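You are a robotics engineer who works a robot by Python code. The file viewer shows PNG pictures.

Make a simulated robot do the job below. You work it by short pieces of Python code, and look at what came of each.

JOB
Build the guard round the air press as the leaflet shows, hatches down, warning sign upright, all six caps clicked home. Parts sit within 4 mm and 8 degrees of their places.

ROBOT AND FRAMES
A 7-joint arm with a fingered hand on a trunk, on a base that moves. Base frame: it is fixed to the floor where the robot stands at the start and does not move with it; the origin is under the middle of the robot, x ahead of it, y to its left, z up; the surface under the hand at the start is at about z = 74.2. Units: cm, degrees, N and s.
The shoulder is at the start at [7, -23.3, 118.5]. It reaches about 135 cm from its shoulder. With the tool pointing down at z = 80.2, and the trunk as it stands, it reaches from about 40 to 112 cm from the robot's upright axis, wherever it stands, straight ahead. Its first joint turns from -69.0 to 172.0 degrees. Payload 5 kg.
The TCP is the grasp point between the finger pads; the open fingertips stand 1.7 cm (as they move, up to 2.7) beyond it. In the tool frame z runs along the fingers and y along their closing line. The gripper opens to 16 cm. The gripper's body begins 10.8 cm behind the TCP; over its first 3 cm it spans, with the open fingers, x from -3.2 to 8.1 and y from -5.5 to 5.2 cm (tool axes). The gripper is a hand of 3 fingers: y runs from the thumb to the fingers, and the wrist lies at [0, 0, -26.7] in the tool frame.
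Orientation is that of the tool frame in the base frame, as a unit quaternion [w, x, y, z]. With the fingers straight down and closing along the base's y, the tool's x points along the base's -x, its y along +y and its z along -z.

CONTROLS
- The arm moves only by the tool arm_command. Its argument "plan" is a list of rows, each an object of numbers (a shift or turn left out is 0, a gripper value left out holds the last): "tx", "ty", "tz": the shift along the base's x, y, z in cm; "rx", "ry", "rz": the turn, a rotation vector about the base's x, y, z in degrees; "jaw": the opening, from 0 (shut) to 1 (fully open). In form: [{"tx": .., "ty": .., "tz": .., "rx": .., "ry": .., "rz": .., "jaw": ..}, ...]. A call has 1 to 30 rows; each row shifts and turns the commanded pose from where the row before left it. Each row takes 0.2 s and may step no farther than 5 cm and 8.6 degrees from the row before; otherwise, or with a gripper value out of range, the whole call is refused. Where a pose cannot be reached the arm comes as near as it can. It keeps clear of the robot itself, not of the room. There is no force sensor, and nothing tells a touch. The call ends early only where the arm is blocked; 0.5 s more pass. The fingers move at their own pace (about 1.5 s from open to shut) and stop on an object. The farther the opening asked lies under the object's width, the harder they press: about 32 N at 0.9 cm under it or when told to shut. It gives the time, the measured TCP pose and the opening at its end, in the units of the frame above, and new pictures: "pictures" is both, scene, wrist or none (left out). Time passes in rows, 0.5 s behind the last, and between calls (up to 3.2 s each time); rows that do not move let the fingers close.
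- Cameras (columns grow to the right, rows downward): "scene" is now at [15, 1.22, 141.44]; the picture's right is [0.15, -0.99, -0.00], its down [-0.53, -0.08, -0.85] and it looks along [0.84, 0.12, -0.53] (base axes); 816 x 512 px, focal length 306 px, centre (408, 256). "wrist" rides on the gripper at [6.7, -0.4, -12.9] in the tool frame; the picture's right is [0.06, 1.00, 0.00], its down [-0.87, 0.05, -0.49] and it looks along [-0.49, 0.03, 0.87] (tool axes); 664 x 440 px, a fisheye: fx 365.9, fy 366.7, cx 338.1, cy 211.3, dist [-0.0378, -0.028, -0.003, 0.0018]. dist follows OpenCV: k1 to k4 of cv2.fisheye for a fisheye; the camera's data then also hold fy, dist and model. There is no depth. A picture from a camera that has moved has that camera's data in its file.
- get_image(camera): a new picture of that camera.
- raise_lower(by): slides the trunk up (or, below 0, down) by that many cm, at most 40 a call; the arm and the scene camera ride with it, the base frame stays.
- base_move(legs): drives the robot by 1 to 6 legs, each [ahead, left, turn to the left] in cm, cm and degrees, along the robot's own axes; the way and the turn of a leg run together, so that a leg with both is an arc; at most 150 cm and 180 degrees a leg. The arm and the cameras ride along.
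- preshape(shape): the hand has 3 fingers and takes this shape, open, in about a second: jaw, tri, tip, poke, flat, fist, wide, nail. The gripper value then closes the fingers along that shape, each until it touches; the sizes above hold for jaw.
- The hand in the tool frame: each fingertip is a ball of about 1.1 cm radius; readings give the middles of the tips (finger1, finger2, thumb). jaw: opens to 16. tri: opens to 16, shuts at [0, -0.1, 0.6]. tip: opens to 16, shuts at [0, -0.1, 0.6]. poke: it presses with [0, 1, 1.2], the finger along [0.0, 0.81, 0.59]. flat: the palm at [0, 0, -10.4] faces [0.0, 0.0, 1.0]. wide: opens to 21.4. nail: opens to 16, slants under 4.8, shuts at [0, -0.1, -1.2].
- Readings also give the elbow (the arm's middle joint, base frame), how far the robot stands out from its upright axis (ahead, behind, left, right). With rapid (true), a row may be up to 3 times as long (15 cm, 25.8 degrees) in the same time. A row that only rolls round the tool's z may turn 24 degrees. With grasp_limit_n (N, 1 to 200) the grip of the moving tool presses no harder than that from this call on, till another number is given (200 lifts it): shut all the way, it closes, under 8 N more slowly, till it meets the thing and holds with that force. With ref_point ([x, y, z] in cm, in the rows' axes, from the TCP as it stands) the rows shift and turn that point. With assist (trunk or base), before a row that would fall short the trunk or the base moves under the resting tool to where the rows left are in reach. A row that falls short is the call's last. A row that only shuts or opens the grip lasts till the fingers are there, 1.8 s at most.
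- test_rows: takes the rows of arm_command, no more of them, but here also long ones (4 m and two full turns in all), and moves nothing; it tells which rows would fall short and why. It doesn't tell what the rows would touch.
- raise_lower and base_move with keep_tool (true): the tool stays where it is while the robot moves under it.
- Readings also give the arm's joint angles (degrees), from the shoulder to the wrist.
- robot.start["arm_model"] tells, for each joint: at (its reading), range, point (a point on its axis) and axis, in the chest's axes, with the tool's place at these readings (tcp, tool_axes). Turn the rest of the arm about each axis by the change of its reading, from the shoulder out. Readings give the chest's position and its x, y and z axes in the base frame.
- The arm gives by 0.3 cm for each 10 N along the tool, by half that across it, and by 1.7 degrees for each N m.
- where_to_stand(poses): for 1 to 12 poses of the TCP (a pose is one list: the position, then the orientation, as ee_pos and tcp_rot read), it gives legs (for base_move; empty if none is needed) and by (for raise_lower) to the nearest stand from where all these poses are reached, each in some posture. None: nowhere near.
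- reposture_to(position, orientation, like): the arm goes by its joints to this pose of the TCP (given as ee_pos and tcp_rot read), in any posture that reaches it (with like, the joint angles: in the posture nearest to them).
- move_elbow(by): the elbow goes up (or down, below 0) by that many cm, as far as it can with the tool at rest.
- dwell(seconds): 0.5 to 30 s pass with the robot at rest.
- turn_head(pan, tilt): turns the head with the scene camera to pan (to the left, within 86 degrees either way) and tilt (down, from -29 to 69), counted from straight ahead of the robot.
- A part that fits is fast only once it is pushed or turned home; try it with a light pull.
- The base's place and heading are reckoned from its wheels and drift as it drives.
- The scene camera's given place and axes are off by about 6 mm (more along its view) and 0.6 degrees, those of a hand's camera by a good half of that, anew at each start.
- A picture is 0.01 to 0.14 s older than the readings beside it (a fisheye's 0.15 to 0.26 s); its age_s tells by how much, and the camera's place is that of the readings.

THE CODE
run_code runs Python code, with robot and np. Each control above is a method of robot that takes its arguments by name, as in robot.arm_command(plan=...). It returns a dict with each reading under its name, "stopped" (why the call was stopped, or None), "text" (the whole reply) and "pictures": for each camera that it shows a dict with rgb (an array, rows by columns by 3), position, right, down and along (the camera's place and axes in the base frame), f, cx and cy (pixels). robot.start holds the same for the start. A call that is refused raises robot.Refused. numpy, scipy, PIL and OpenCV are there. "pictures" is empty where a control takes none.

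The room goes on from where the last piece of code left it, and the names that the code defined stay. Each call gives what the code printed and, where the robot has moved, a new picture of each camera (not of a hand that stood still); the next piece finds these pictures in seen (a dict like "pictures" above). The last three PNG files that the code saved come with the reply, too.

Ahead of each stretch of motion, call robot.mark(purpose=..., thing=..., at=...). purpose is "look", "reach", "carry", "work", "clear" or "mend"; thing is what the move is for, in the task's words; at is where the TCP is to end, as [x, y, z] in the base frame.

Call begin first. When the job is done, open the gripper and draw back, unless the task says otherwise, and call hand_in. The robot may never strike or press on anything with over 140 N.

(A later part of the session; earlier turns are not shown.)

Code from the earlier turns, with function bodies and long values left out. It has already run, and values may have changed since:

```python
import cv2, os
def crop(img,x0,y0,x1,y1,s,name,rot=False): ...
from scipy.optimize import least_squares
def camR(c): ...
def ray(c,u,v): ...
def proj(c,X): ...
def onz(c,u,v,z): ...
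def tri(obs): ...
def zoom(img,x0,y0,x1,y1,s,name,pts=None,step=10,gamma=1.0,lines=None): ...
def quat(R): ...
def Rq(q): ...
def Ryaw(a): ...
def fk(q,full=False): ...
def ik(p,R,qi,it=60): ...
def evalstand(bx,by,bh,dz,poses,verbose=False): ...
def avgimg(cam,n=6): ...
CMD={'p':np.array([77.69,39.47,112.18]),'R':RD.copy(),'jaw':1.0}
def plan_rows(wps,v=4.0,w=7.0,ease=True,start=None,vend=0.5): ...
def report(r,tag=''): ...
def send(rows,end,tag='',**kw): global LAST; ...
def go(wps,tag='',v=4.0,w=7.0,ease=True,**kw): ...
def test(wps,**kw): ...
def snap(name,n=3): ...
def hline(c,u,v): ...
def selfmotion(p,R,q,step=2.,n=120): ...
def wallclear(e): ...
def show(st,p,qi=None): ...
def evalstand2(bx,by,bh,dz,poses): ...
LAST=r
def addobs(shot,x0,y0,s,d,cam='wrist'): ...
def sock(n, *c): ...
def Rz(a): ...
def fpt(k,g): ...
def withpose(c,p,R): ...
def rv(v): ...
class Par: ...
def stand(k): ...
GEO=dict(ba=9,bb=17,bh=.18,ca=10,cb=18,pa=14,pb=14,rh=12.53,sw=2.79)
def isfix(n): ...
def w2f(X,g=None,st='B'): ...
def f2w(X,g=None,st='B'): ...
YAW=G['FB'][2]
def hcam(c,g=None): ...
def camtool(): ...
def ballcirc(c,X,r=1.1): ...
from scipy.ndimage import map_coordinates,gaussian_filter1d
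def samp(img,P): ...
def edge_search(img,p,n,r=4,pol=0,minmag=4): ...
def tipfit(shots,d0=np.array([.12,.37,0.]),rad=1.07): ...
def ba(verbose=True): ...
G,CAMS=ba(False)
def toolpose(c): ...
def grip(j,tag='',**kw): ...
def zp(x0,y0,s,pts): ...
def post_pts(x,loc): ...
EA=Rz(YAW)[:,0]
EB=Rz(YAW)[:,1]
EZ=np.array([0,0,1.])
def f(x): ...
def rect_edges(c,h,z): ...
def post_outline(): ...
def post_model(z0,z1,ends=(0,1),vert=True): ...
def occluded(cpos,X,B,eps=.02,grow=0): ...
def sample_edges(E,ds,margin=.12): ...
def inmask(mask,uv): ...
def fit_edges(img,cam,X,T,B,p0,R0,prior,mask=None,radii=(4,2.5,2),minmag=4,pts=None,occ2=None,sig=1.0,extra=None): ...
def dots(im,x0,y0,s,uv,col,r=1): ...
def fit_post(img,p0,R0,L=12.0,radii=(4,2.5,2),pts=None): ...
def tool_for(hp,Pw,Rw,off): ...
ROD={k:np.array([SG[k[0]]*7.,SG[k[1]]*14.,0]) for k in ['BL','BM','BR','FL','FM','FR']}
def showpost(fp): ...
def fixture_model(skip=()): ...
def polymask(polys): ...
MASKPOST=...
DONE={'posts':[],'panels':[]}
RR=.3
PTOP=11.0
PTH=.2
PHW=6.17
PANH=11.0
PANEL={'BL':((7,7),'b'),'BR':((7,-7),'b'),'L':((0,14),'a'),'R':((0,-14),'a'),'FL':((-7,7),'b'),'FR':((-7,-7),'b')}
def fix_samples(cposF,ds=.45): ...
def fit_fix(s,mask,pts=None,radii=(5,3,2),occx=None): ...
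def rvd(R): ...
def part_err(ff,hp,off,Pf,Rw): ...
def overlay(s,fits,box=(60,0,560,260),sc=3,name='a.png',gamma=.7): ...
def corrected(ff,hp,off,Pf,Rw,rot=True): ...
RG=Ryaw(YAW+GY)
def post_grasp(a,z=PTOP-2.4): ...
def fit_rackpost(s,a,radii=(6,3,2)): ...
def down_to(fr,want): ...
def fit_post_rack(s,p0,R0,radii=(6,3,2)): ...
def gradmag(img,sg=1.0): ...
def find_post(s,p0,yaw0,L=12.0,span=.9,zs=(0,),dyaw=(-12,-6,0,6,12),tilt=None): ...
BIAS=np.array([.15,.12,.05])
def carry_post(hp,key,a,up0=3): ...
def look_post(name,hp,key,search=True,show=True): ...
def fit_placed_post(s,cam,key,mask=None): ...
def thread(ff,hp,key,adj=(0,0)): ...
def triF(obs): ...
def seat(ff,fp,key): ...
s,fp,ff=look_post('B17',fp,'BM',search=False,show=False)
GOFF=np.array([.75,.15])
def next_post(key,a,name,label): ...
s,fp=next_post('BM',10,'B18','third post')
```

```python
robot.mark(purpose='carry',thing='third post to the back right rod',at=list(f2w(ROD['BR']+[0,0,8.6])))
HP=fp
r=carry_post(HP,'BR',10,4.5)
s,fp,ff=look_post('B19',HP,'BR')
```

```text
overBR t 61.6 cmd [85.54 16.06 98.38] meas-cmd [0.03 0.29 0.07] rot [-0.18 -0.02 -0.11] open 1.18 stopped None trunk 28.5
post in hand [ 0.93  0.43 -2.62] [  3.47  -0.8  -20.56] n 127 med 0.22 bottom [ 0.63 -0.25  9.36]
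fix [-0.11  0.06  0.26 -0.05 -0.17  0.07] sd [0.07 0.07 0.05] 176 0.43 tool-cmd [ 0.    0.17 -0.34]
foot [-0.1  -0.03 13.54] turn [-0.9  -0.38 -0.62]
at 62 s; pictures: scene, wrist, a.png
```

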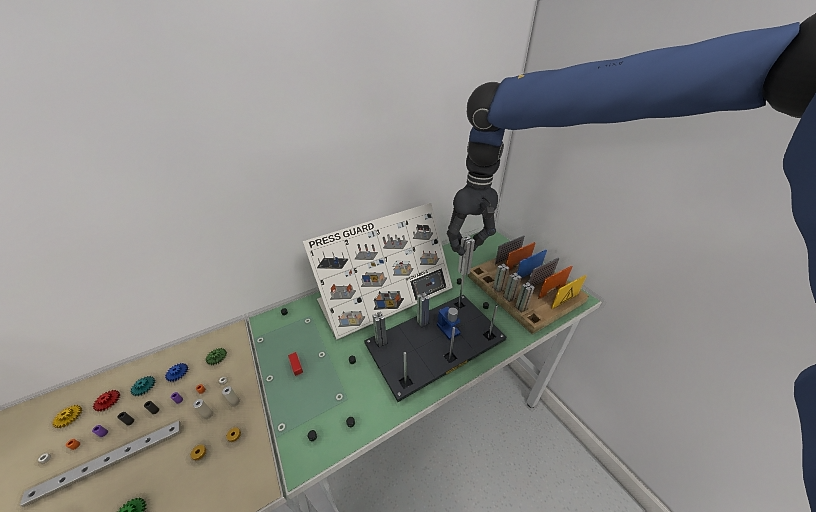

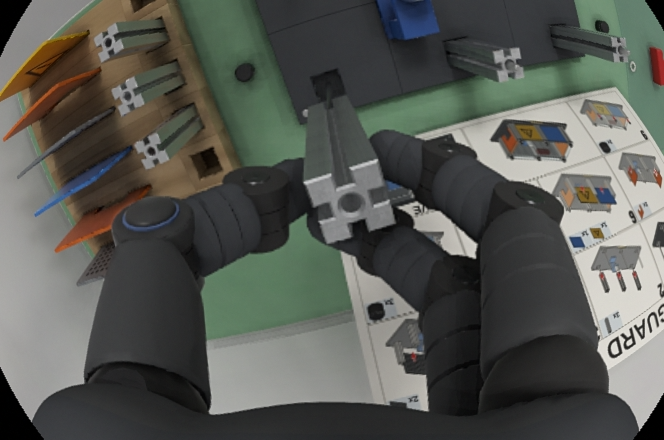

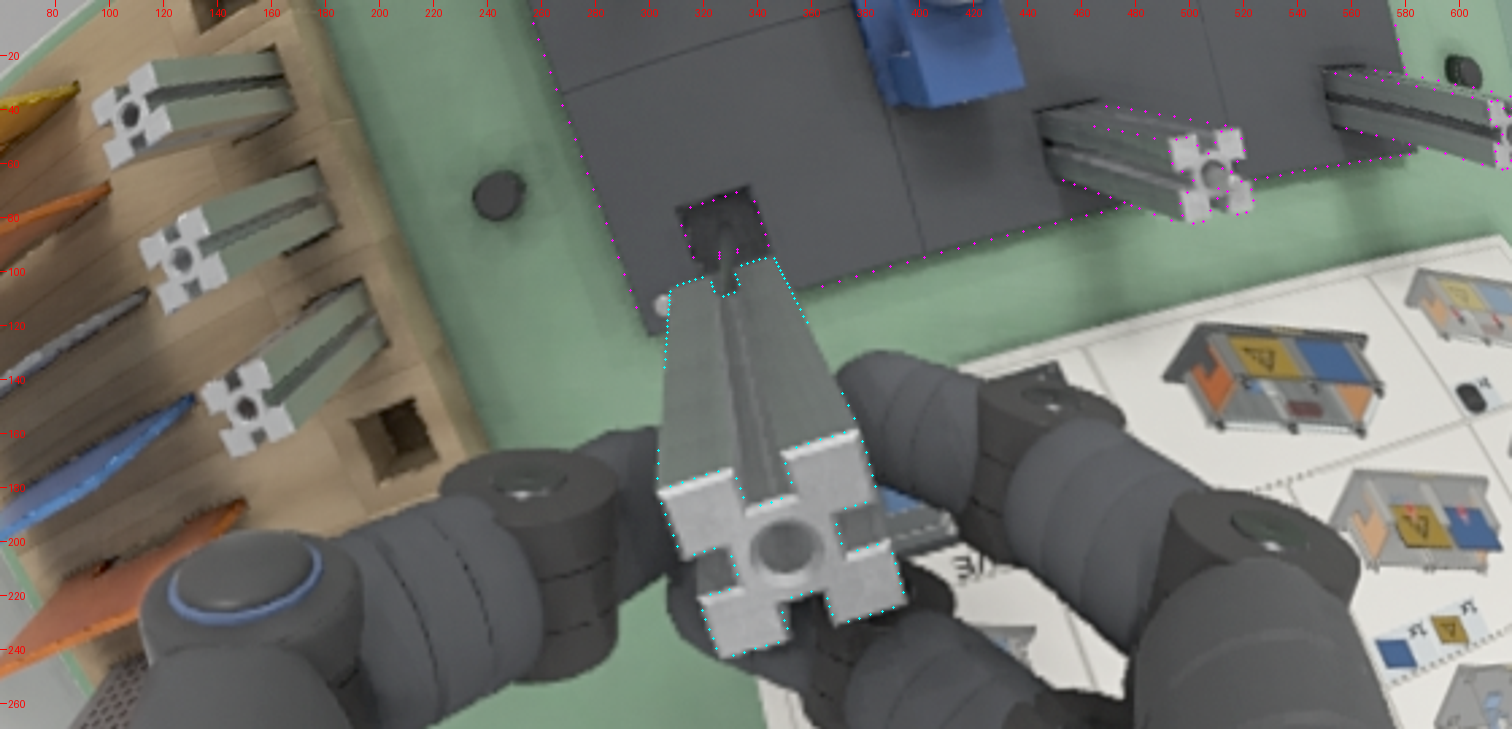

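```python
overlay(s,[ff,fp],(270,40,420,135),10,gamma=.6)
overlay(s,[ff,fp],(430,10,650,100),7,'b.png',gamma=.6)
```

```text
at 62 s; pictures: a.png, b.png
```

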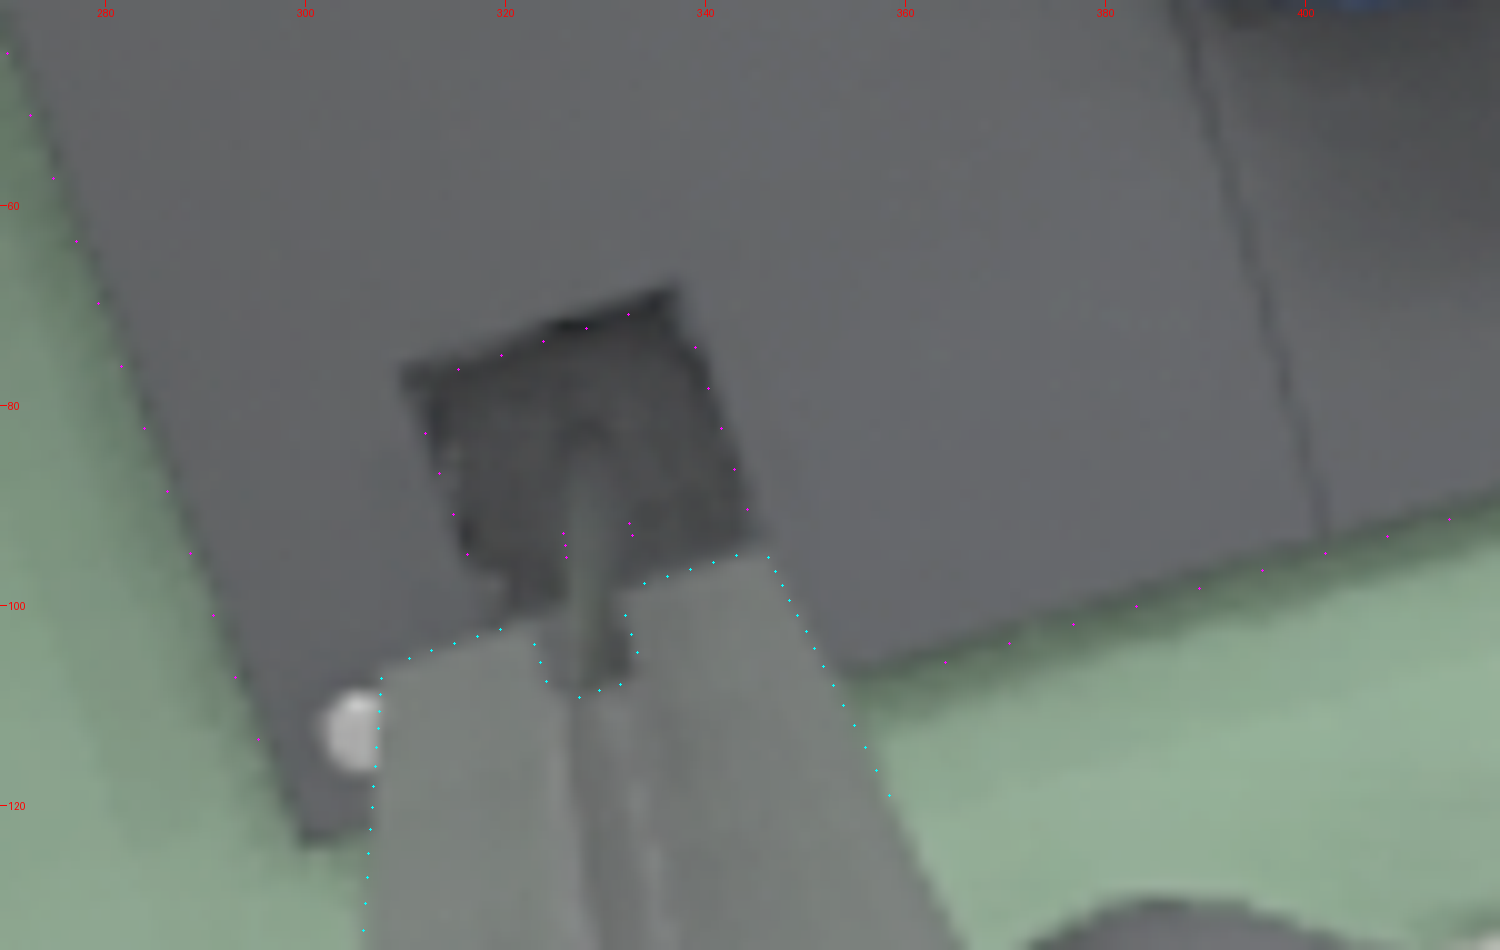

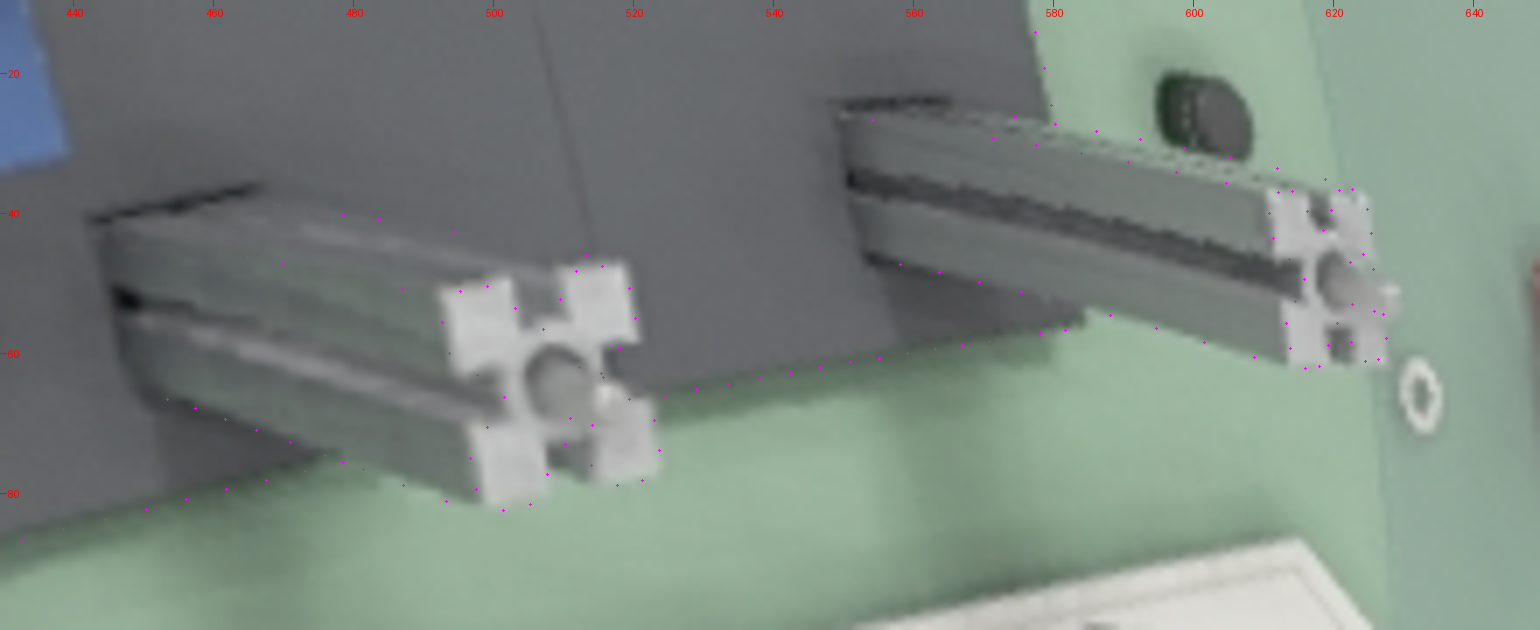

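```python
def ridge_search(img,p,n,r=3):
    t=np.arange(-r-2,r+2.01,.25);Pp=p[:,None,:]+t[None,:,None]*n[:,None,:];tg=np.c_[-n[:,1],n[:,0]]
    I=np.mean([samp(img,Pp+k*tg[:,None,:]).mean(2) for k in (-2,-1,0,1,2)],0)
    m=gaussian_filter1d(I,3.5,axis=1,order=2,mode='nearest')[:,8:-8]*16;t=t[8:-8]
    i=m.argmax(1);ok=(i>0)&(i<len(t)-1)&(m.max(1)>.8)&(m.max(1)<7)&(np.ptp(I,axis=1)<22)
    return p+t[i][:,None]*n,ok,m.max(1)
def green_img(img):
    a=img.astype(float);g=(2*a[...,1]-a[...,0]-a[...,2])/(a.sum(2)+10)*350;return np.repeat(g[...,None],3,2)
def fit_edges(img,cam,X,T,B,p0,R0,prior,mask=None,radii=(4,2.5,2),minmag=4,pts=None,occ2=None,sig=1.0,extra=None,chan=None,wt=None):
    x=np.zeros(6);prior=np.array(prior,float)
    pose=lambda x:(p0+x[:3],rv(x[3:])@R0)
    chan=np.zeros(len(X),int) if chan is None else chan;gi=green_img(img) if (chan==1).any() else None
    wt=np.ones(len(X)) if wt is None else wt
    for rad in radii:
        p,R=pose(x);Xw=X@R.T+p;uv=proj(cam,Xw);t=proj(cam,Xw+.02*T@R.T)-uv;ln=np.linalg.norm(t,axis=1);t/=ln[:,None];n=np.c_[-t[:,1],t[:,0]]
        vis=~occluded((cam['position']-p)@R,X,B)
        if occ2: vis&=~occluded((cam['position']-p)@R,X,occ2,0)
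        vis&=~inmask(mask if mask is not None else np.zeros(img.shape[:2]),uv)
        q=uv.copy();ok=np.zeros(len(X),bool)
        for ch in (0,1,2):
            k=vis&(chan==ch)
            if k.any(): q[k],ok[k],_=edge_search(img,uv[k],n[k],rad,0,minmag) if ch==0 else edge_search(gi,uv[k],n[k],rad,0,6) if ch==1 else ridge_search(img,uv[k],n[k],rad)
        Xs=X[ok];ns=n[ok];qs=q[ok];ws=wt[ok]
        def F(x):
            p,R=pose(x);r=((proj(cam,Xs@R.T+p)-qs)*ns).sum(1)/sig
            r=ws*r/np.sqrt(np.sqrt(1+(r*sig/.5)**2))
            out=[r,x/prior]
            if pts: out.append((proj(cam,np.array([a for a,b in pts])@R.T+p)-np.array([b for a,b in pts])).ravel()/.4)
            if extra: out.append(extra(p,R))
            return np.concatenate(out)
        s_=least_squares(F,x,method='lm');x=s_.x
    p,R=pose(x);res=((proj(cam,Xs@R.T+p)-qs)*ns).sum(1)
    C=np.linalg.inv(s_.jac.T@s_.jac)
    return dict(p=p,R=R,x=x,sd=np.sqrt(np.diag(C)),C=C,n=len(res),med=np.median(np.abs(res)),uv=proj(cam,(X[vis])@R.T+p),q=qs,res=res,X=Xs,chan=chan[ok],ns=ns)
for k,x0,y0,sc,X_,Y_ in [('A1',185,10,4.5,469,66),('A1',185,10,4.5,1001,106),('A1',185,10,4.5,919,776),('A1',185,10,4.5,445,745),('A1',185,10,4.5,961,454)]:
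    c=CAMS[k];print(w2f(onz(c,*zp(x0,y0,sc,[(X_,Y_)])[0],G['z']),st='A'))
POSTPOSE={}
def fix_samples(cposF,ds=.45):
    E,B=fixture_model(DONE['posts']);X=[];T=[];CH=[];WT=[]
    def add(E,ds,mg,ch=0,w=1.):
        if len(E): a,b=sample_edges(E,ds,mg);X.append(a);T.append(b);CH.append(np.full(len(a),ch));WT.append(np.full(len(a),w))
    out=[cposF[1]<-18,cposF[0]>10,cposF[1]>18,cposF[0]<-10]
    add([E[i+4] if out[i] else E[i] for i in range(4)],ds*1.5,.4,1,.8)
    add(E[8:],ds,.3)
    A=np.array;add([(A([0,-18,0.]),A([0,18,0.])),(A([-10,-6,0.]),A([10,-6,0.])),(A([-10,6,0.]),A([10,6,0.]))],.6,.6,2)
    occ=[(A([.2,-5.0,3.3]),A([4.1,2.4,3.4])),(A([-.25,-5,7.8]),A([1.5,1.5,1.5]))]
    for k,c in ROD.items():
        d=(c-cposF)[:2];n=np.r_[-d[1],d[0],0]/np.linalg.norm(d)
        if k not in DONE['posts'] and np.linalg.norm(d)>4: add([(c+sg*RR*n+[0,0,3],c+sg*RR*n+[0,0,GEO['rh']-.2]) for sg in(-1,1)],.6,.12)
        B.append((c+[0,0,6],A([.2,.2,6.4])))
        if k in DONE['posts']:
            e,b_=post_model(0,PTOP,ends=(1,));Rk=Rz(POSTPOSE.get(k,0));e=[(Rk@p+c,Rk@q+c) for p,q in e]
            add([x for x in e if x[0][2]==x[1][2]],.3,.12,0,.7);add([x for x in e if x[0][2]!=x[1][2]],1.2,.3,0,.5)
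            B+=[(cc+c,h-[.07,.07,0]) for cc,h in b_]
    for k in DONE['panels']:
        (a,b),ax=PANEL[k];h=A([PTH+.15,PHW,PANH/2]) if ax=='b' else A([PHW,PTH+.15,PANH/2]);occ.append((A([a,b,PANH/2]),h))
    return np.vstack(X),np.vstack(T),B,occ,np.concatenate(CH),np.concatenate(WT)
def fit_fix(s,mask,pts=None,radii=(5,3,2),occx=None,prior=(.15,.15,.15,.15,.15,.15)):
    c=hcam(s['wrist']);R0=Rz(G['FB'][2]);piv=w2f(c['position'])
    X,T,B,occ,ch,wt=fix_samples(piv)
    B=[(a-piv,h) for a,h in B];occ=[(a-piv,h) for a,h in occ+(occx or [])]
    pp=[(fpt(k,GEO)-piv,v) for k,v in pts.items()] if pts else None
    f=fit_edges(s['wrist']['rgb'],c,X-piv,T,B,c['position'],R0,prior,mask,radii,3,pp,occ,chan=ch,wt=wt)
    M=R0@f['R'].T;cam=withpose(c,c['position']+M@(c['position']-f['p']),M@camR(c))
    f['cam']=cam;f['tp'],f['tR']=toolpose(cam);f['X']=f['X']+piv;return f
POSTPOSE['BL']=-3
def postmask(fp):
    m=MASKPOST.copy();cv2.fillPoly(m,[cv2.convexHull(fp['uv'].astype(np.int32))],1);return cv2.dilate(m,np.ones((5,5),np.uint8))
ff=fit_fix(s,postmask(fp));print(ff['x'],ff['sd'],ff['n'],ff['med'],[(ch,(ff['chan']==ch).sum(),np.median(np.abs(ff['res'][ff['chan']==ch])).round(2)) for ch in range(3)],ff['tp']-CMD['p'])
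print(part_err(ff,fp,[0,0,12],ROD['BR'],Ryaw(YAW)))
f1=fit_placed_post(s,ff['cam'],'BM');f2=fit_placed_post(s,ff['cam'],'BL')
overlay(s,[ff,fp],(250,0,550,135),5,gamma=.6)
```

```text
[-9.84 -7.03  0.  ]
[-9.86  7.01  0.  ]
[9.98 7.01 0.  ]
[ 9.91 -7.09  0.  ]
[0.08 6.98 0.  ]
[-0.05  0.08  0.14  0.02  0.09 -0.04] [0.07 0.07 0.05 0.11 0.11 0.08] 187 0.2574618282116037 [(0, np.int64(115), np.float64(0.35)), (1, np.int64(57), np.float64(0.17)), (2, np.int64(15), np.float64(0.02))] [ 0.01  0.15 -0.19]
(array([-0.06, -0.07, 13.68]), array([-1.  , -0.63, -0.51]))
BM top [ 0.01  0.05 10.99] turn [-0.01 -0.16 -0.74] sd [0.03 0.07 0.14] 92 0.23
BL top [ 0.05 -0.01 11.06] turn [ 0.04  0.19 -2.53] sd [0.02 0.09 0.09] 107 0.23
at 62 s; pictures: a.png
```

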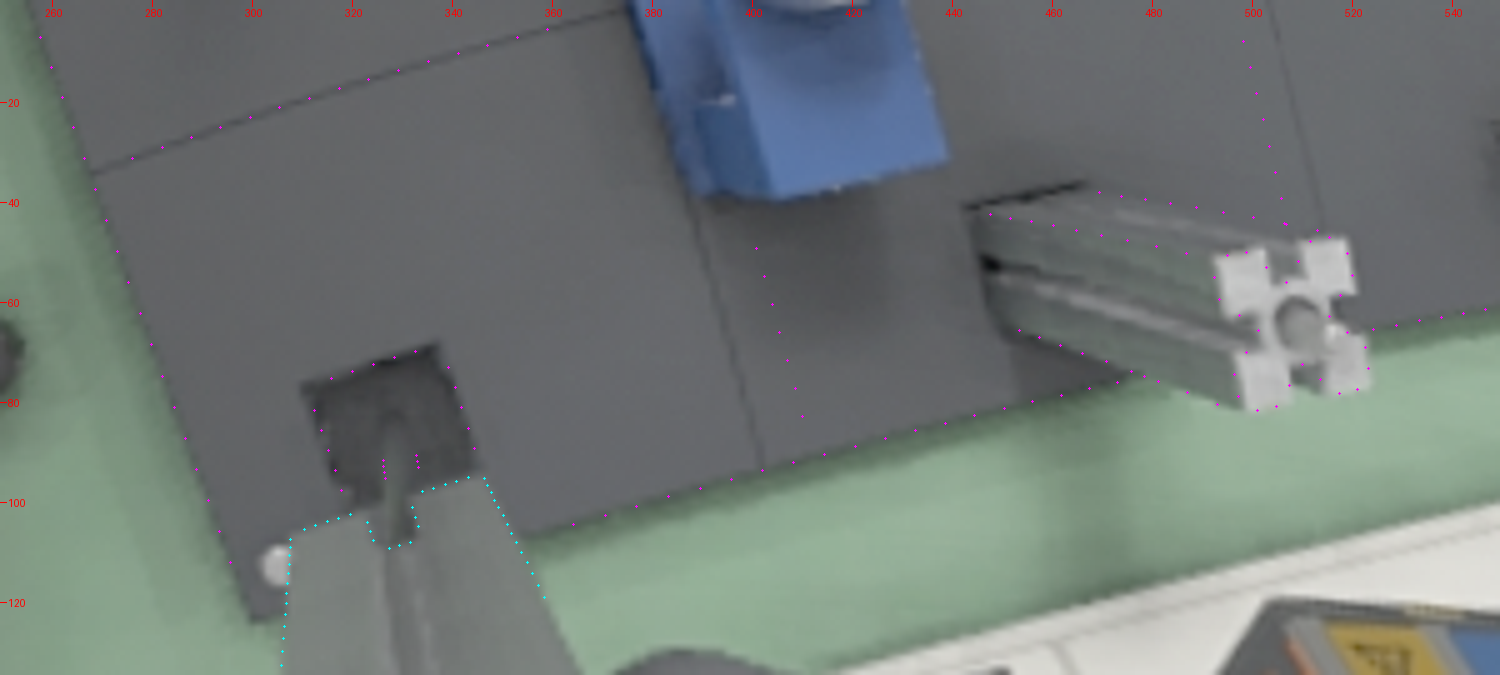

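```python
import inspect
_old=fix_samples
def fix_samples(cposF,ds=.45):
    X,T,B,occ,ch,wt=_old(cposF,ds);k=(ch==2)&(np.abs(np.abs(X[:,1])-6)<1e-6)&(np.abs(T[:,0])>.5);X[k,1]*=7/6
    return X,T,B,occ,ch,wt
POSTPOSE.update(BL=-2.7,BM=-.7)
ff=fit_fix(s,postmask(fp));print(ff['x'],ff['n'],ff['med'],part_err(ff,fp,[0,0,12],ROD['BR'],Ryaw(YAW)))
HP=fp
r=thread(ff,HP,'BR')
s,fp,ff=look_post('B20',HP,'BR',search=False,show=False)
```

```text
[-0.05  0.09  0.09 -0.01  0.09 -0.05] 204 0.2911935317571227 (array([-0.06, -0.06, 13.73]), array([-0.97, -0.63, -0.5 ]))
threadBR t 63.5 cmd [85.72 15.99 95.64] meas-cmd [0.23 0.15 0.  ] rot [ 0.16 -0.24 -0.04] open 1.19 stopped None trunk 28.5
post in hand [ 0.87  0.43 -2.61] [  3.44   0.09 -20.76] n 128 med 0.24 bottom [ 0.76 -0.27  9.37]
fix [-0.02 -0.01  0.1  -0.08  0.05  0.08] sd [0.06 0.07 0.06] 189 0.31 tool-cmd [ 0.22  0.13 -0.08]
foot [ 0.1   0.01 11.06] turn [0.44 0.77 0.26]
at 64 s; pictures: scene, wrist
```

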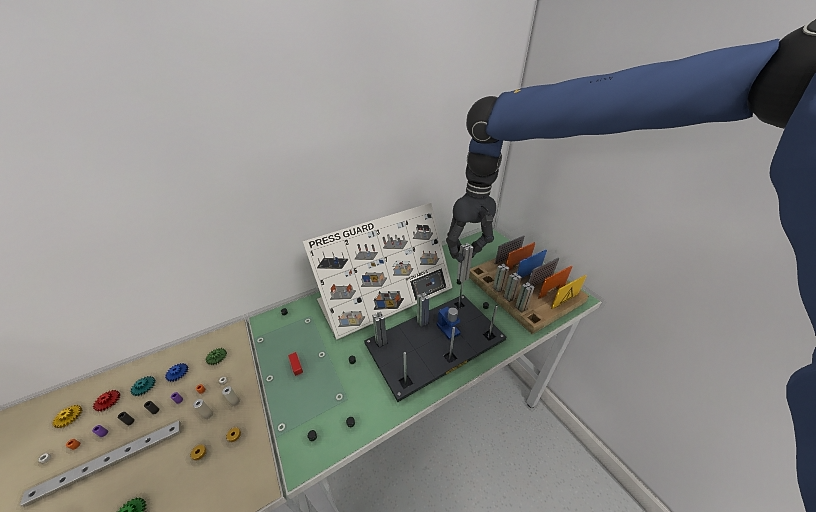

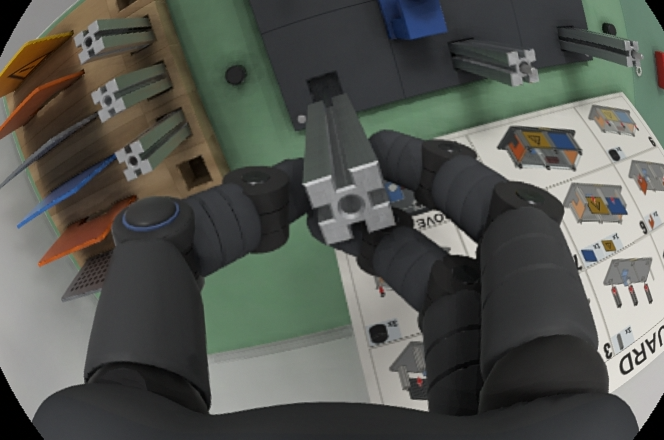

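```python
r=seat(ff,fp,'BR')
s,fp,ff=look_post('B21',fp,'BR',search=False,show=False)
e=part_err(ff,fp,[0,0,12],ROD['BR'],Ryaw(YAW))[0];assert e[2]<-.6
GOFF=np.array([.8,.22])
s,fp=next_post('BR',5,'B22','fourth post')
```

```text
seatBR t 65.8 cmd [85.58 16.01 83.62] meas-cmd [ 0.17 -0.02  0.11] rot [ 0.15 -0.35 -0.04] open 1.15 stopped None trunk 28.5
post in hand [ 0.92  0.45 -2.61] [  3.47  -0.98 -20.63] n 129 med 0.39 bottom [ 0.59 -0.22  9.37]
fix [-0.18  0.02  0.08 -0.05  0.07  0.11] sd [0.05 0.06 0.04] 102 0.49 tool-cmd [ 0.19  0.05 -0.03]
foot [ 0.1  -0.04 -0.9 ] turn [ 0.19 -0.29  0.09]
rel t 67.2 cmd [85.58 16.01 83.62] meas-cmd [ 0.16 -0.03  0.12] rot [ 0.17 -0.12 -0.03] open 4.48 stopped None trunk 28.5
pre t 69.1 cmd [85.59  1.45 90.25] meas-cmd [0.16 0.19 0.01] rot [ 0.34 -0.04  0.09] open 4.44 stopped None trunk 28.5
wall 30.3655941176496
rack post [0.84 0.05 3.99] [0.76 0.04 4.  ] [  0.2    0.05 -21.29] 76 0.2456124896061257
down t 70.2 cmd [85.59  1.26 83.75] meas-cmd [-0.06  0.21 -0.  ] rot [ 0.23 -0.03  0.2 ] open 4.44 stopped None trunk 28.5
grip t 72.5 cmd [85.59  1.26 83.75] meas-cmd [-0.03  0.26  0.01] rot [ 0.23 -0.03  0.2 ] open 1.35 stopped None trunk 28.5
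[[1.43, 2.19, 0.62], [-1.56, 0.13, 0.18], [0.02, -1.55, 0.3]]
post in hand [ 0.71 -0.04 -2.54] [ -2.95   2.25 -21.62] n 101 med 0.4 bottom [1.29 0.48 9.44]
[-0.25  2.15  3.28]
[-2.25 -0.84  2.61]
[-0.17 -1.82  2.73]
at 73 s; pictures: scene, wrist, a.png
```

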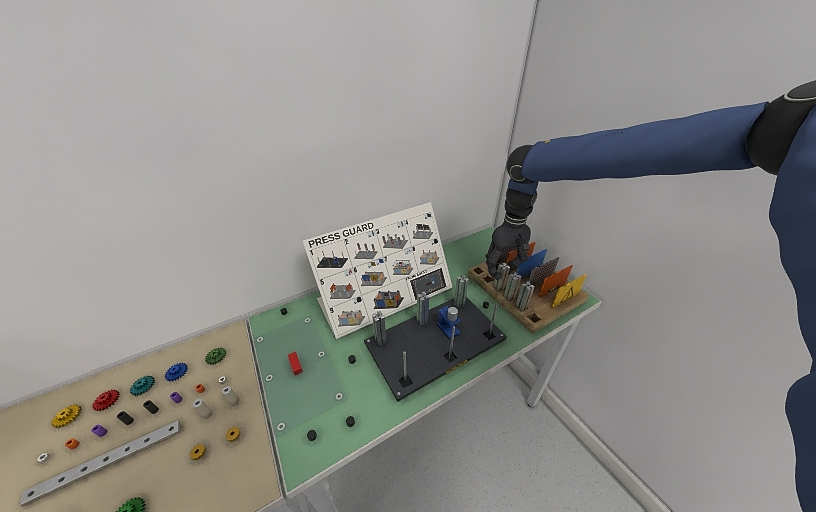

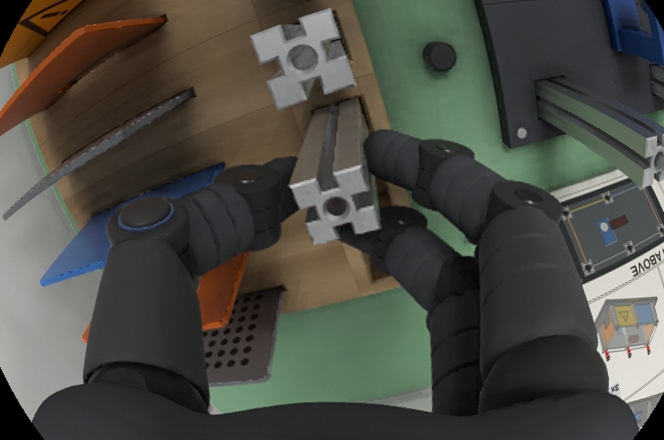

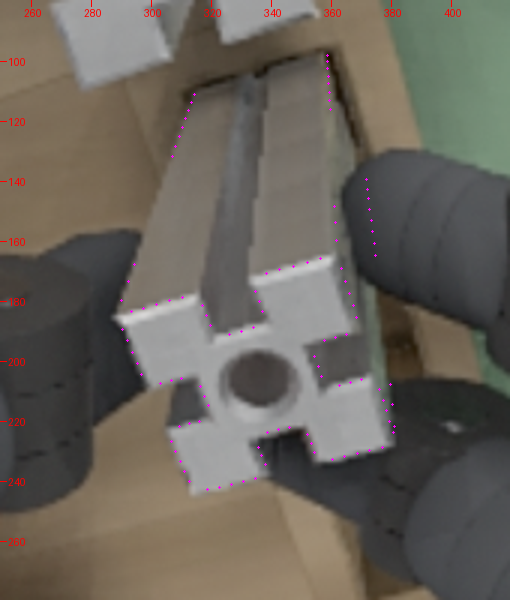

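```python
robot.mark(purpose='carry',thing='fourth post to the front left rod',at=list(f2w(ROD['FL']+[0,0,8.6])))
def carry_post(hp,key,a,up0=4.5):
    tp,tR=tool_for(hp,f2w(ROD[key]+[0,0,13.9]),Ryaw(YAW),[0,0,12]);tp=tp-BIAS
    lean=(hp['R'][:,2]*9)*.55;lean[2]=0
    p0=CMD['p']+CMD['R']@lean;zt=tp[2]+.8
    m=p0+7.5*EB+(ROD[key][0]-a)*.12*EA;m[2]=zt-1
    d=tp-m;d[2]=0;m2=tp-d*min(.5,3/np.linalg.norm(d));m2[2]=zt
    rows1,e1=plan_rows([(p0+.4*EZ,None,None)],v=1,ease=False)
    rows2,e2=plan_rows([(p0+up0*EZ,None,None),(m,tR,None),(m2,None,None),(tp,None,None)],v=3.5,start=e1)
    return send(rows1+rows2+[dict(tx=0.)],e2,'over'+key)
HP=fp
r=carry_post(HP,'FL',5);print(r['joint angles'])
s,fp,ff=look_post('B23',HP,'FL')
```

```text
overFL t 76.7 cmd [67.95 42.08 98.5 ] meas-cmd [-0.17  0.25  0.07] rot [-0.   -0.22 -0.15] open 1.18 stopped None trunk 28.5
[117.6, 22.6, -110.6, 129.1, -69.8, 11.2, 99.9]
post in hand [ 0.8   0.35 -2.51] [  1.63   0.9  -20.7 ] n 131 med 0.23 bottom [ 0.92 -0.02  9.49]
fix [-0.02 -0.04 -0.16  0.05 -0.03  0.04] sd [0.07 0.07 0.08] 220 0.42 tool-cmd [0.02 0.29 0.08]
foot [ 0.07 -0.42 13.92] turn [-4.74 -0.66 -0.94]
at 77 s; pictures: scene, wrist, a.png
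```

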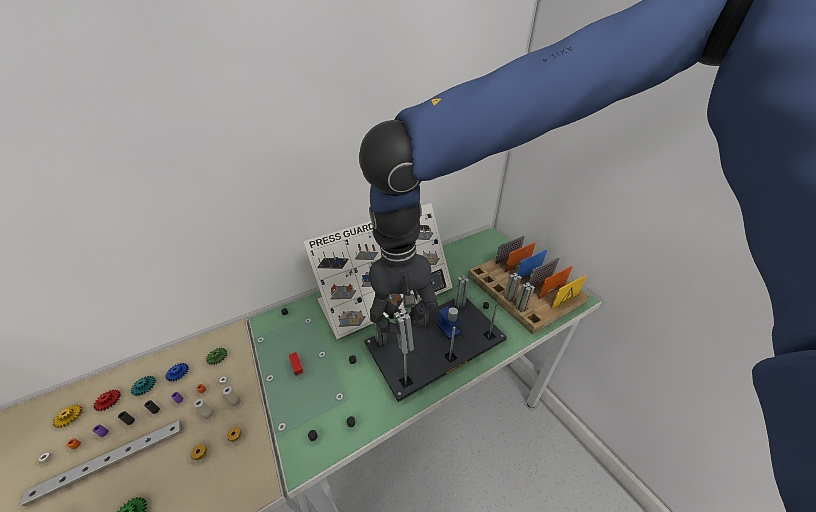

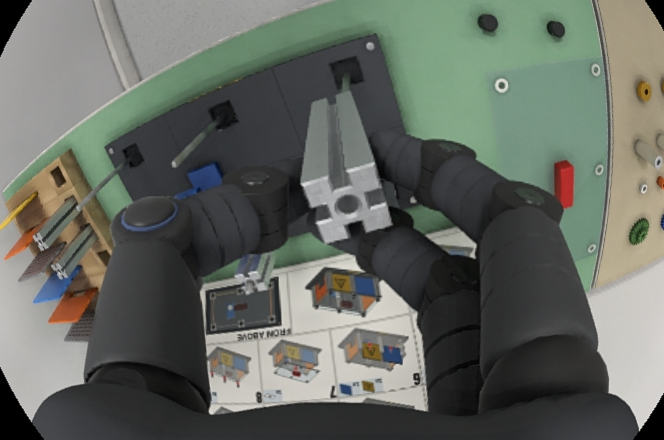

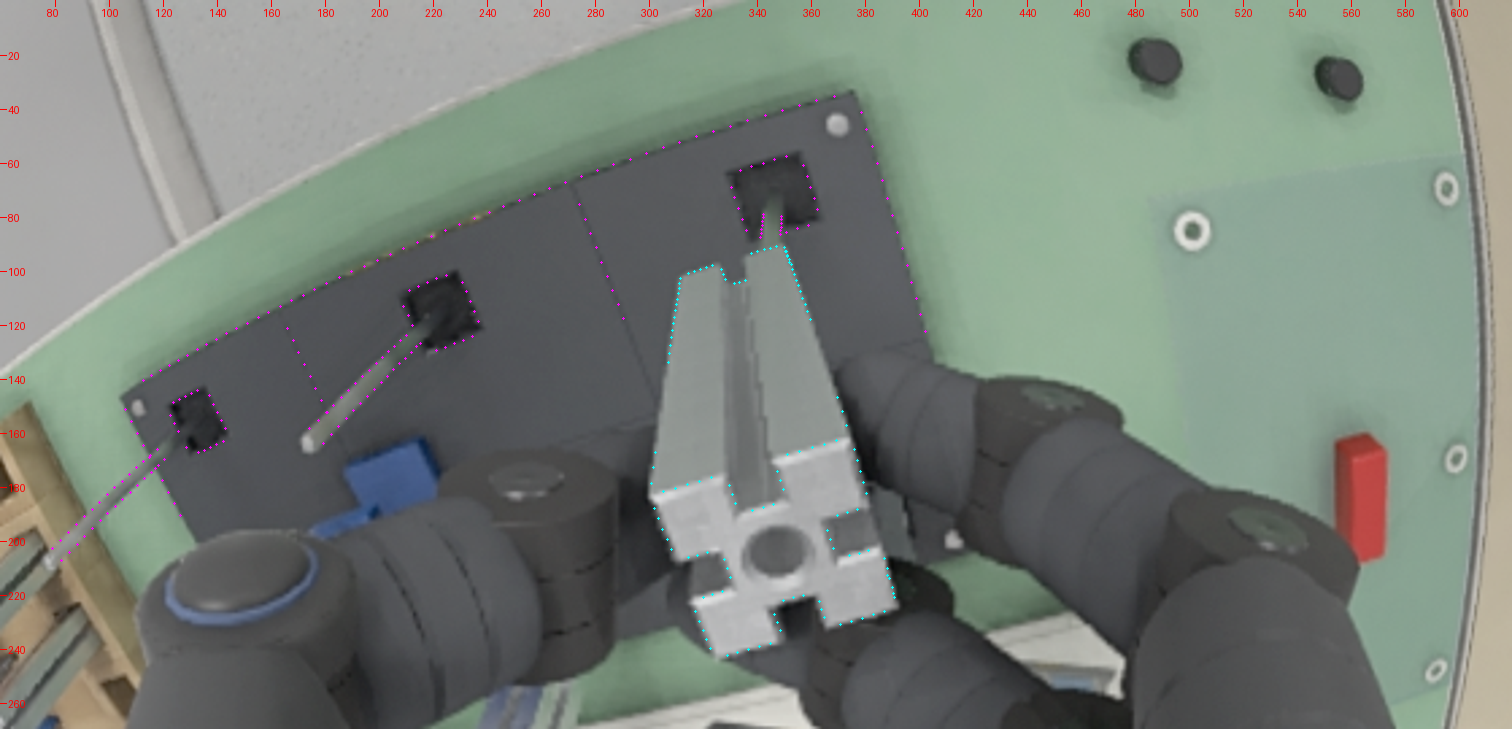

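```python
HP=fp
p,R=corrected(ff,HP,[0,0,12],ROD['FL']+[0,0,13.2],Ryaw(YAW))
r=go([(p,R,None)],'alignFL',v=.7,w=2.5,ease=False)
s,fp,ff=look_post('B24',HP,'FL',search=False,show=False)
e,er=part_err(ff,fp,[0,0,12],ROD['FL'],Ryaw(YAW))
if np.abs(e[:2]).max()<.3 and np.abs(er).max()<1.5:
    HP=fp;p,R=corrected(ff,HP,[0,0,12],ROD['FL']+[0,0,12.9],Ryaw(YAW),rot=False)
    r=go([(p,None,None),(p-2*EZ,None,None)],'threadFL',v=.45,ease=False)
    s,fp,ff=look_post('B25',HP,'FL',search=False,show=False)
```

```text
alignFL t 78.3 cmd [68.03 41.73 97.76] meas-cmd [-0.06 -0.02  0.02] rot [-0.07 -0.07  0.12] open 1.1 stopped None trunk 28.5
post in hand [ 0.78  0.34 -2.5 ] [  1.44   1.22 -20.99] n 134 med 0.21 bottom [0.97 0.   9.5 ]
fix [-0.02  0.03  0.01  0.04 -0.05 -0.01] sd [0.07 0.07 0.08] 214 0.41 tool-cmd [ 0.11  0.14 -0.06]
foot [ 0.01 -0.13 13.06] turn [0.21 0.44 0.51]
threadFL t 79.7 cmd [68.01 41.85 95.61] meas-cmd [0.1  0.04 0.  ] rot [-0.07 -0.07  0.12] open 1.17 stopped None trunk 28.5
post in hand [ 0.78  0.3  -2.52] [  0.97   1.15 -21.04] n 153 med 0.22 bottom [0.98 0.06 9.48]
fix [-0.07 -0.18 -0.15  0.02 -0.02 -0.01] sd [0.06 0.07 0.07] 202 0.43 tool-cmd [0.08 0.17 0.08]
foot [-0.01  0.09 11.05] turn [0.66 0.3  0.58]
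at 80 s; pictures: scene, wrist
```

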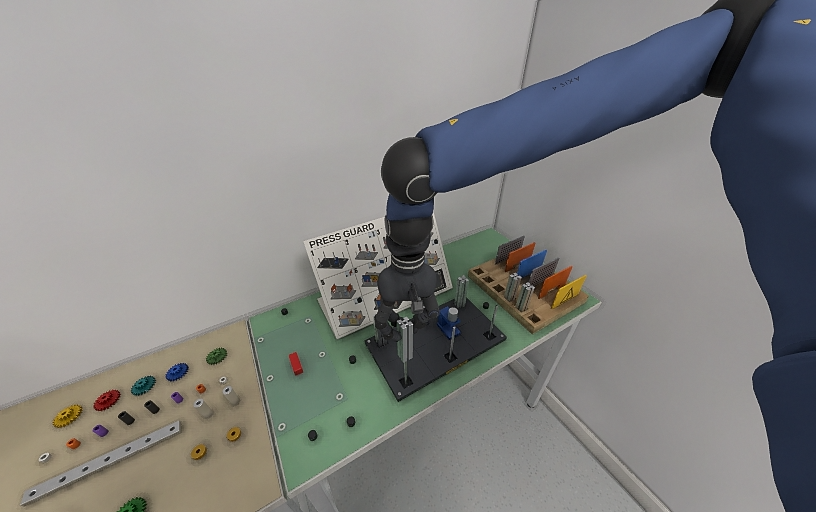

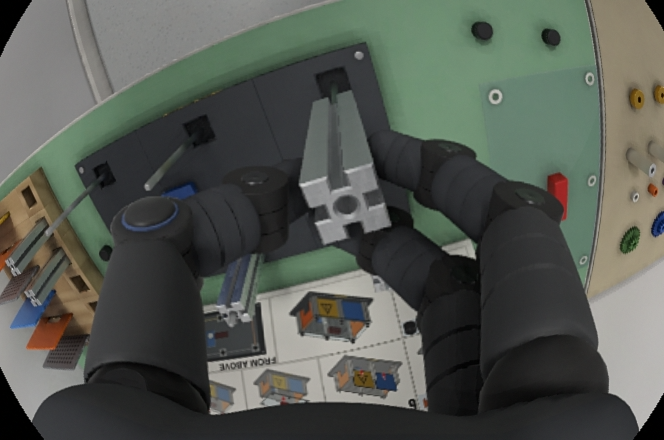

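```python
r=seat(ff,fp,'FL')
s,fp,ff=look_post('B26',fp,'FL',search=False,show=False)
e=part_err(ff,fp,[0,0,12],ROD['FL'],Ryaw(YAW))[0];assert e[2]<-.6
GOFF=np.array([.75,.17])
s,fp=next_post('FL',0,'B27','fifth post')
```

```text
seatFL t 81.8 cmd [67.98 41.88 83.6 ] meas-cmd [0.09 0.1  0.27] rot [-0.07 -0.07  0.23] open 1.17 stopped None trunk 28.5
post in hand [ 0.79  0.31 -2.54] [  1.28   0.8  -21.62] n 153 med 0.27 bottom [0.9  0.02 9.45]
fix [ 0.01 -0.14 -0.09  0.12 -0.16 -0.06] sd [0.04 0.04 0.06] 146 0.37 tool-cmd [0.01 0.24 0.29]
foot [-0.06  0.1  -0.71] turn [0.12 0.07 1.28]
rel t 83.0 cmd [67.98 41.88 83.6 ] meas-cmd [ 0.09  0.14 -0.01] rot [ 0.05 -0.08 -0.01] open 4.48 stopped None trunk 28.5
pre t 86.3 cmd [80.6   0.83 90.25] meas-cmd [0.05 0.06 0.03] rot [ 0.33 -0.15  0.2 ] open 4.33 stopped None trunk 28.5
wall 28.90892648220144
rack post [0.86 0.1  4.12] [0.77 0.2  4.1 ] [  0.24   0.06 -20.76] 76 0.2562794497645662
down t 88.0 cmd [80.59  0.87 83.65] meas-cmd [0.01 0.2  0.09] rot [ 0.2  -0.25  0.09] open 4.33 stopped None trunk 28.5
grip t 90.1 cmd [80.59  0.87 83.65] meas-cmd [-0.    0.2   0.07] rot [ 0.2  -0.25  0.09] open 1.48 stopped None trunk 28.5
[[1.47, 2.28, 0.6], [-1.52, 0.91, 0.58], [-0.05, -2.09, 0.55]]
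post in hand [ 0.74  0.17 -2.45] [  1.     0.05 -20.34] n 109 med 0.36 bottom [ 0.72 -0.04  9.55]
[-0.07  2.28  3.01]
[-2.39 -0.04  3.02]
[ 0.03 -2.34  3.04]
at 90 s; pictures: scene, wrist, a.png
```

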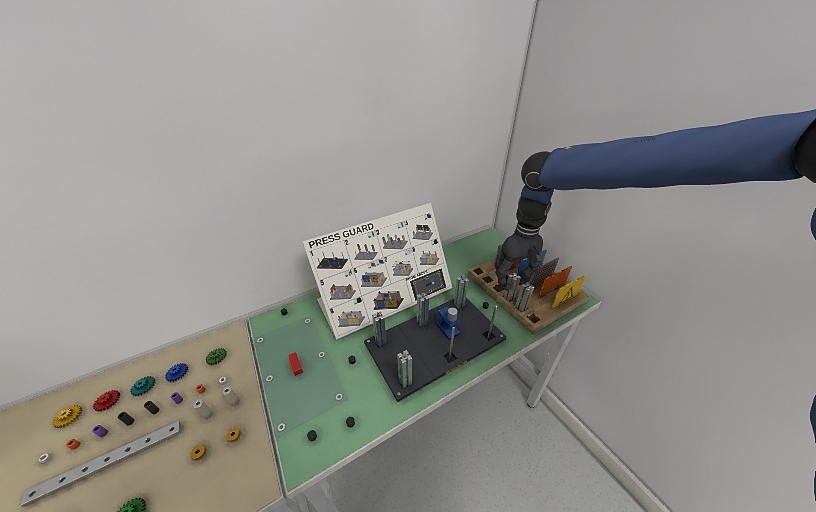

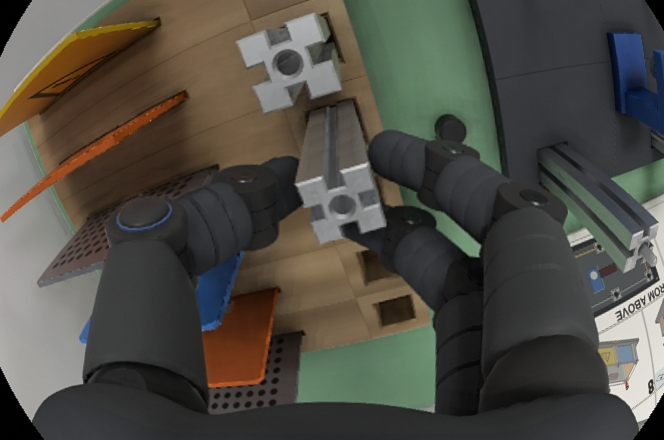

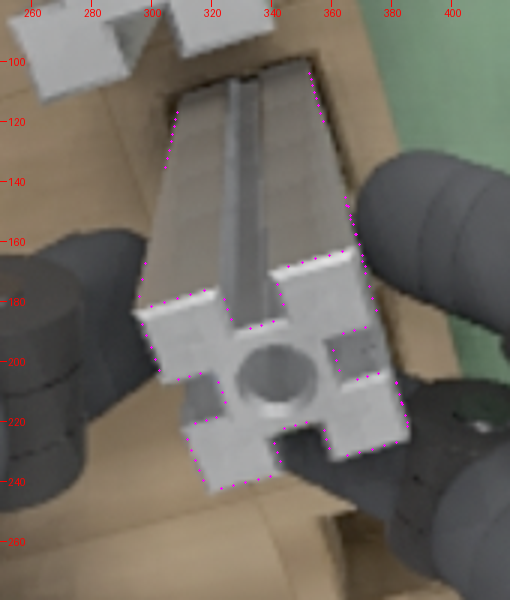

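```python
def squeezed(r): return r['fingertips'][0][1]-r['fingertips'][2][1]<3.95
for i in range(3):
    r=send([dict(jaw=0)]*2,{},'hold');print(r['fingertips'])
    if squeezed(r): break
s=snap('B28');fp=find_post(s,np.array([.7,.1,-2.5]),-21,L=9);showpost(fp)
for t in LAST['fingertips']: print((np.array(t)-fp['p'])@fp['R'])
```

```text
hold t 91.0 cmd [80.59  0.87 83.65] meas-cmd [0.01 0.2  0.06] rot [ 0.2  -0.25  0.09] open 1.26 stopped None trunk 28.5
[[1.47, 2.28, 0.6], [-1.47, 0.01, 0.17], [0.01, -1.51, 0.28]]
post in hand [ 0.9   0.53 -2.46] [  3.49  -0.84 -20.3 ] n 98 med 0.27 bottom [ 0.6  -0.16  9.52]
[-0.07  2.03  2.94]
[-2.04 -1.14  2.71]
[-0.12 -2.05  2.87]
at 91 s; pictures: scene, wrist
```

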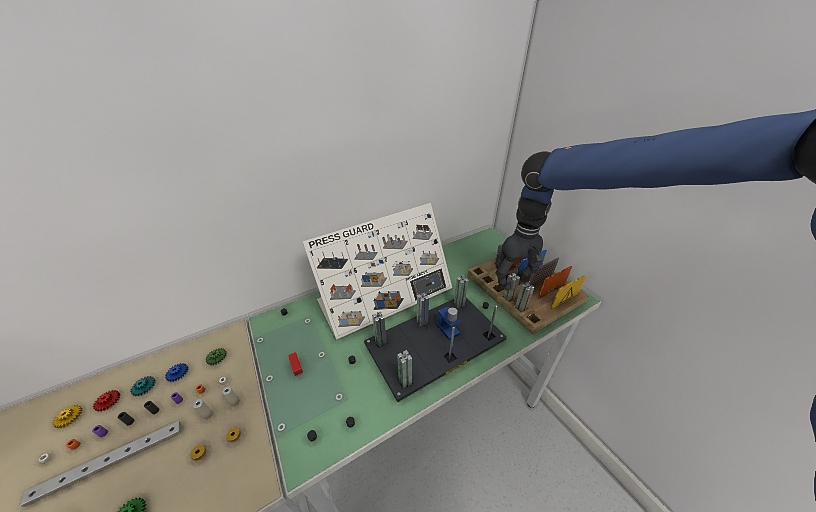

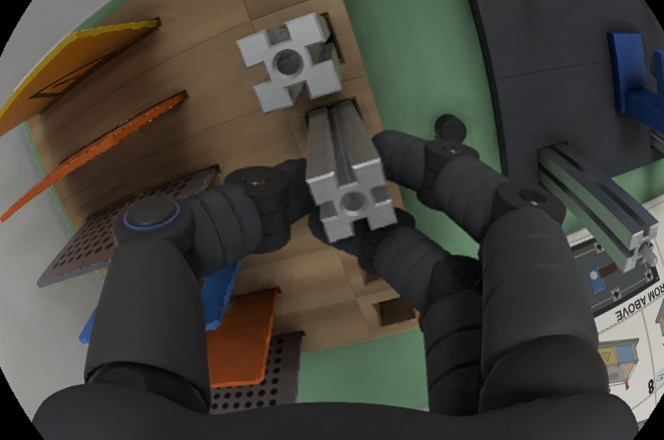

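```python
robot.mark(purpose='carry',thing='fifth post to the front middle rod',at=list(f2w(ROD['FM']+[0,0,8.6])))
HP=fp;BIAS=np.array([.1,.17,0])
r=carry_post(HP,'FM',0)
s,fp,ff=look_post('B29',HP,'FM')
f1=fit_placed_post(s,ff['cam'],'FL',postmask(fp))
```

```text
overFM t 94.5 cmd [69.83 27.86 98.54] meas-cmd [-0.06 -0.07 -0.04] rot [ 0.03 -0.04 -0.1 ] open 1.08 stopped None trunk 28.5
post in hand [ 0.87  0.55 -2.49] [  3.29   0.33 -20.4 ] n 129 med 0.27 bottom [ 0.82 -0.14  9.49]
fix [-0.02  0.02 -0.08 -0.09 -0.03 -0.06] sd [0.06 0.08 0.05] 233 0.51 tool-cmd [-0.01 -0.07  0.13]
foot [-0.3  -0.14 14.06] turn [0.37 0.89 0.23]
FL top [-0.01  0.06 11.16] turn [-0.04  0.07 -1.8 ] sd [0.02 0.08 0.14] 106 0.14
at 95 s; pictures: scene, wrist, a.png
```

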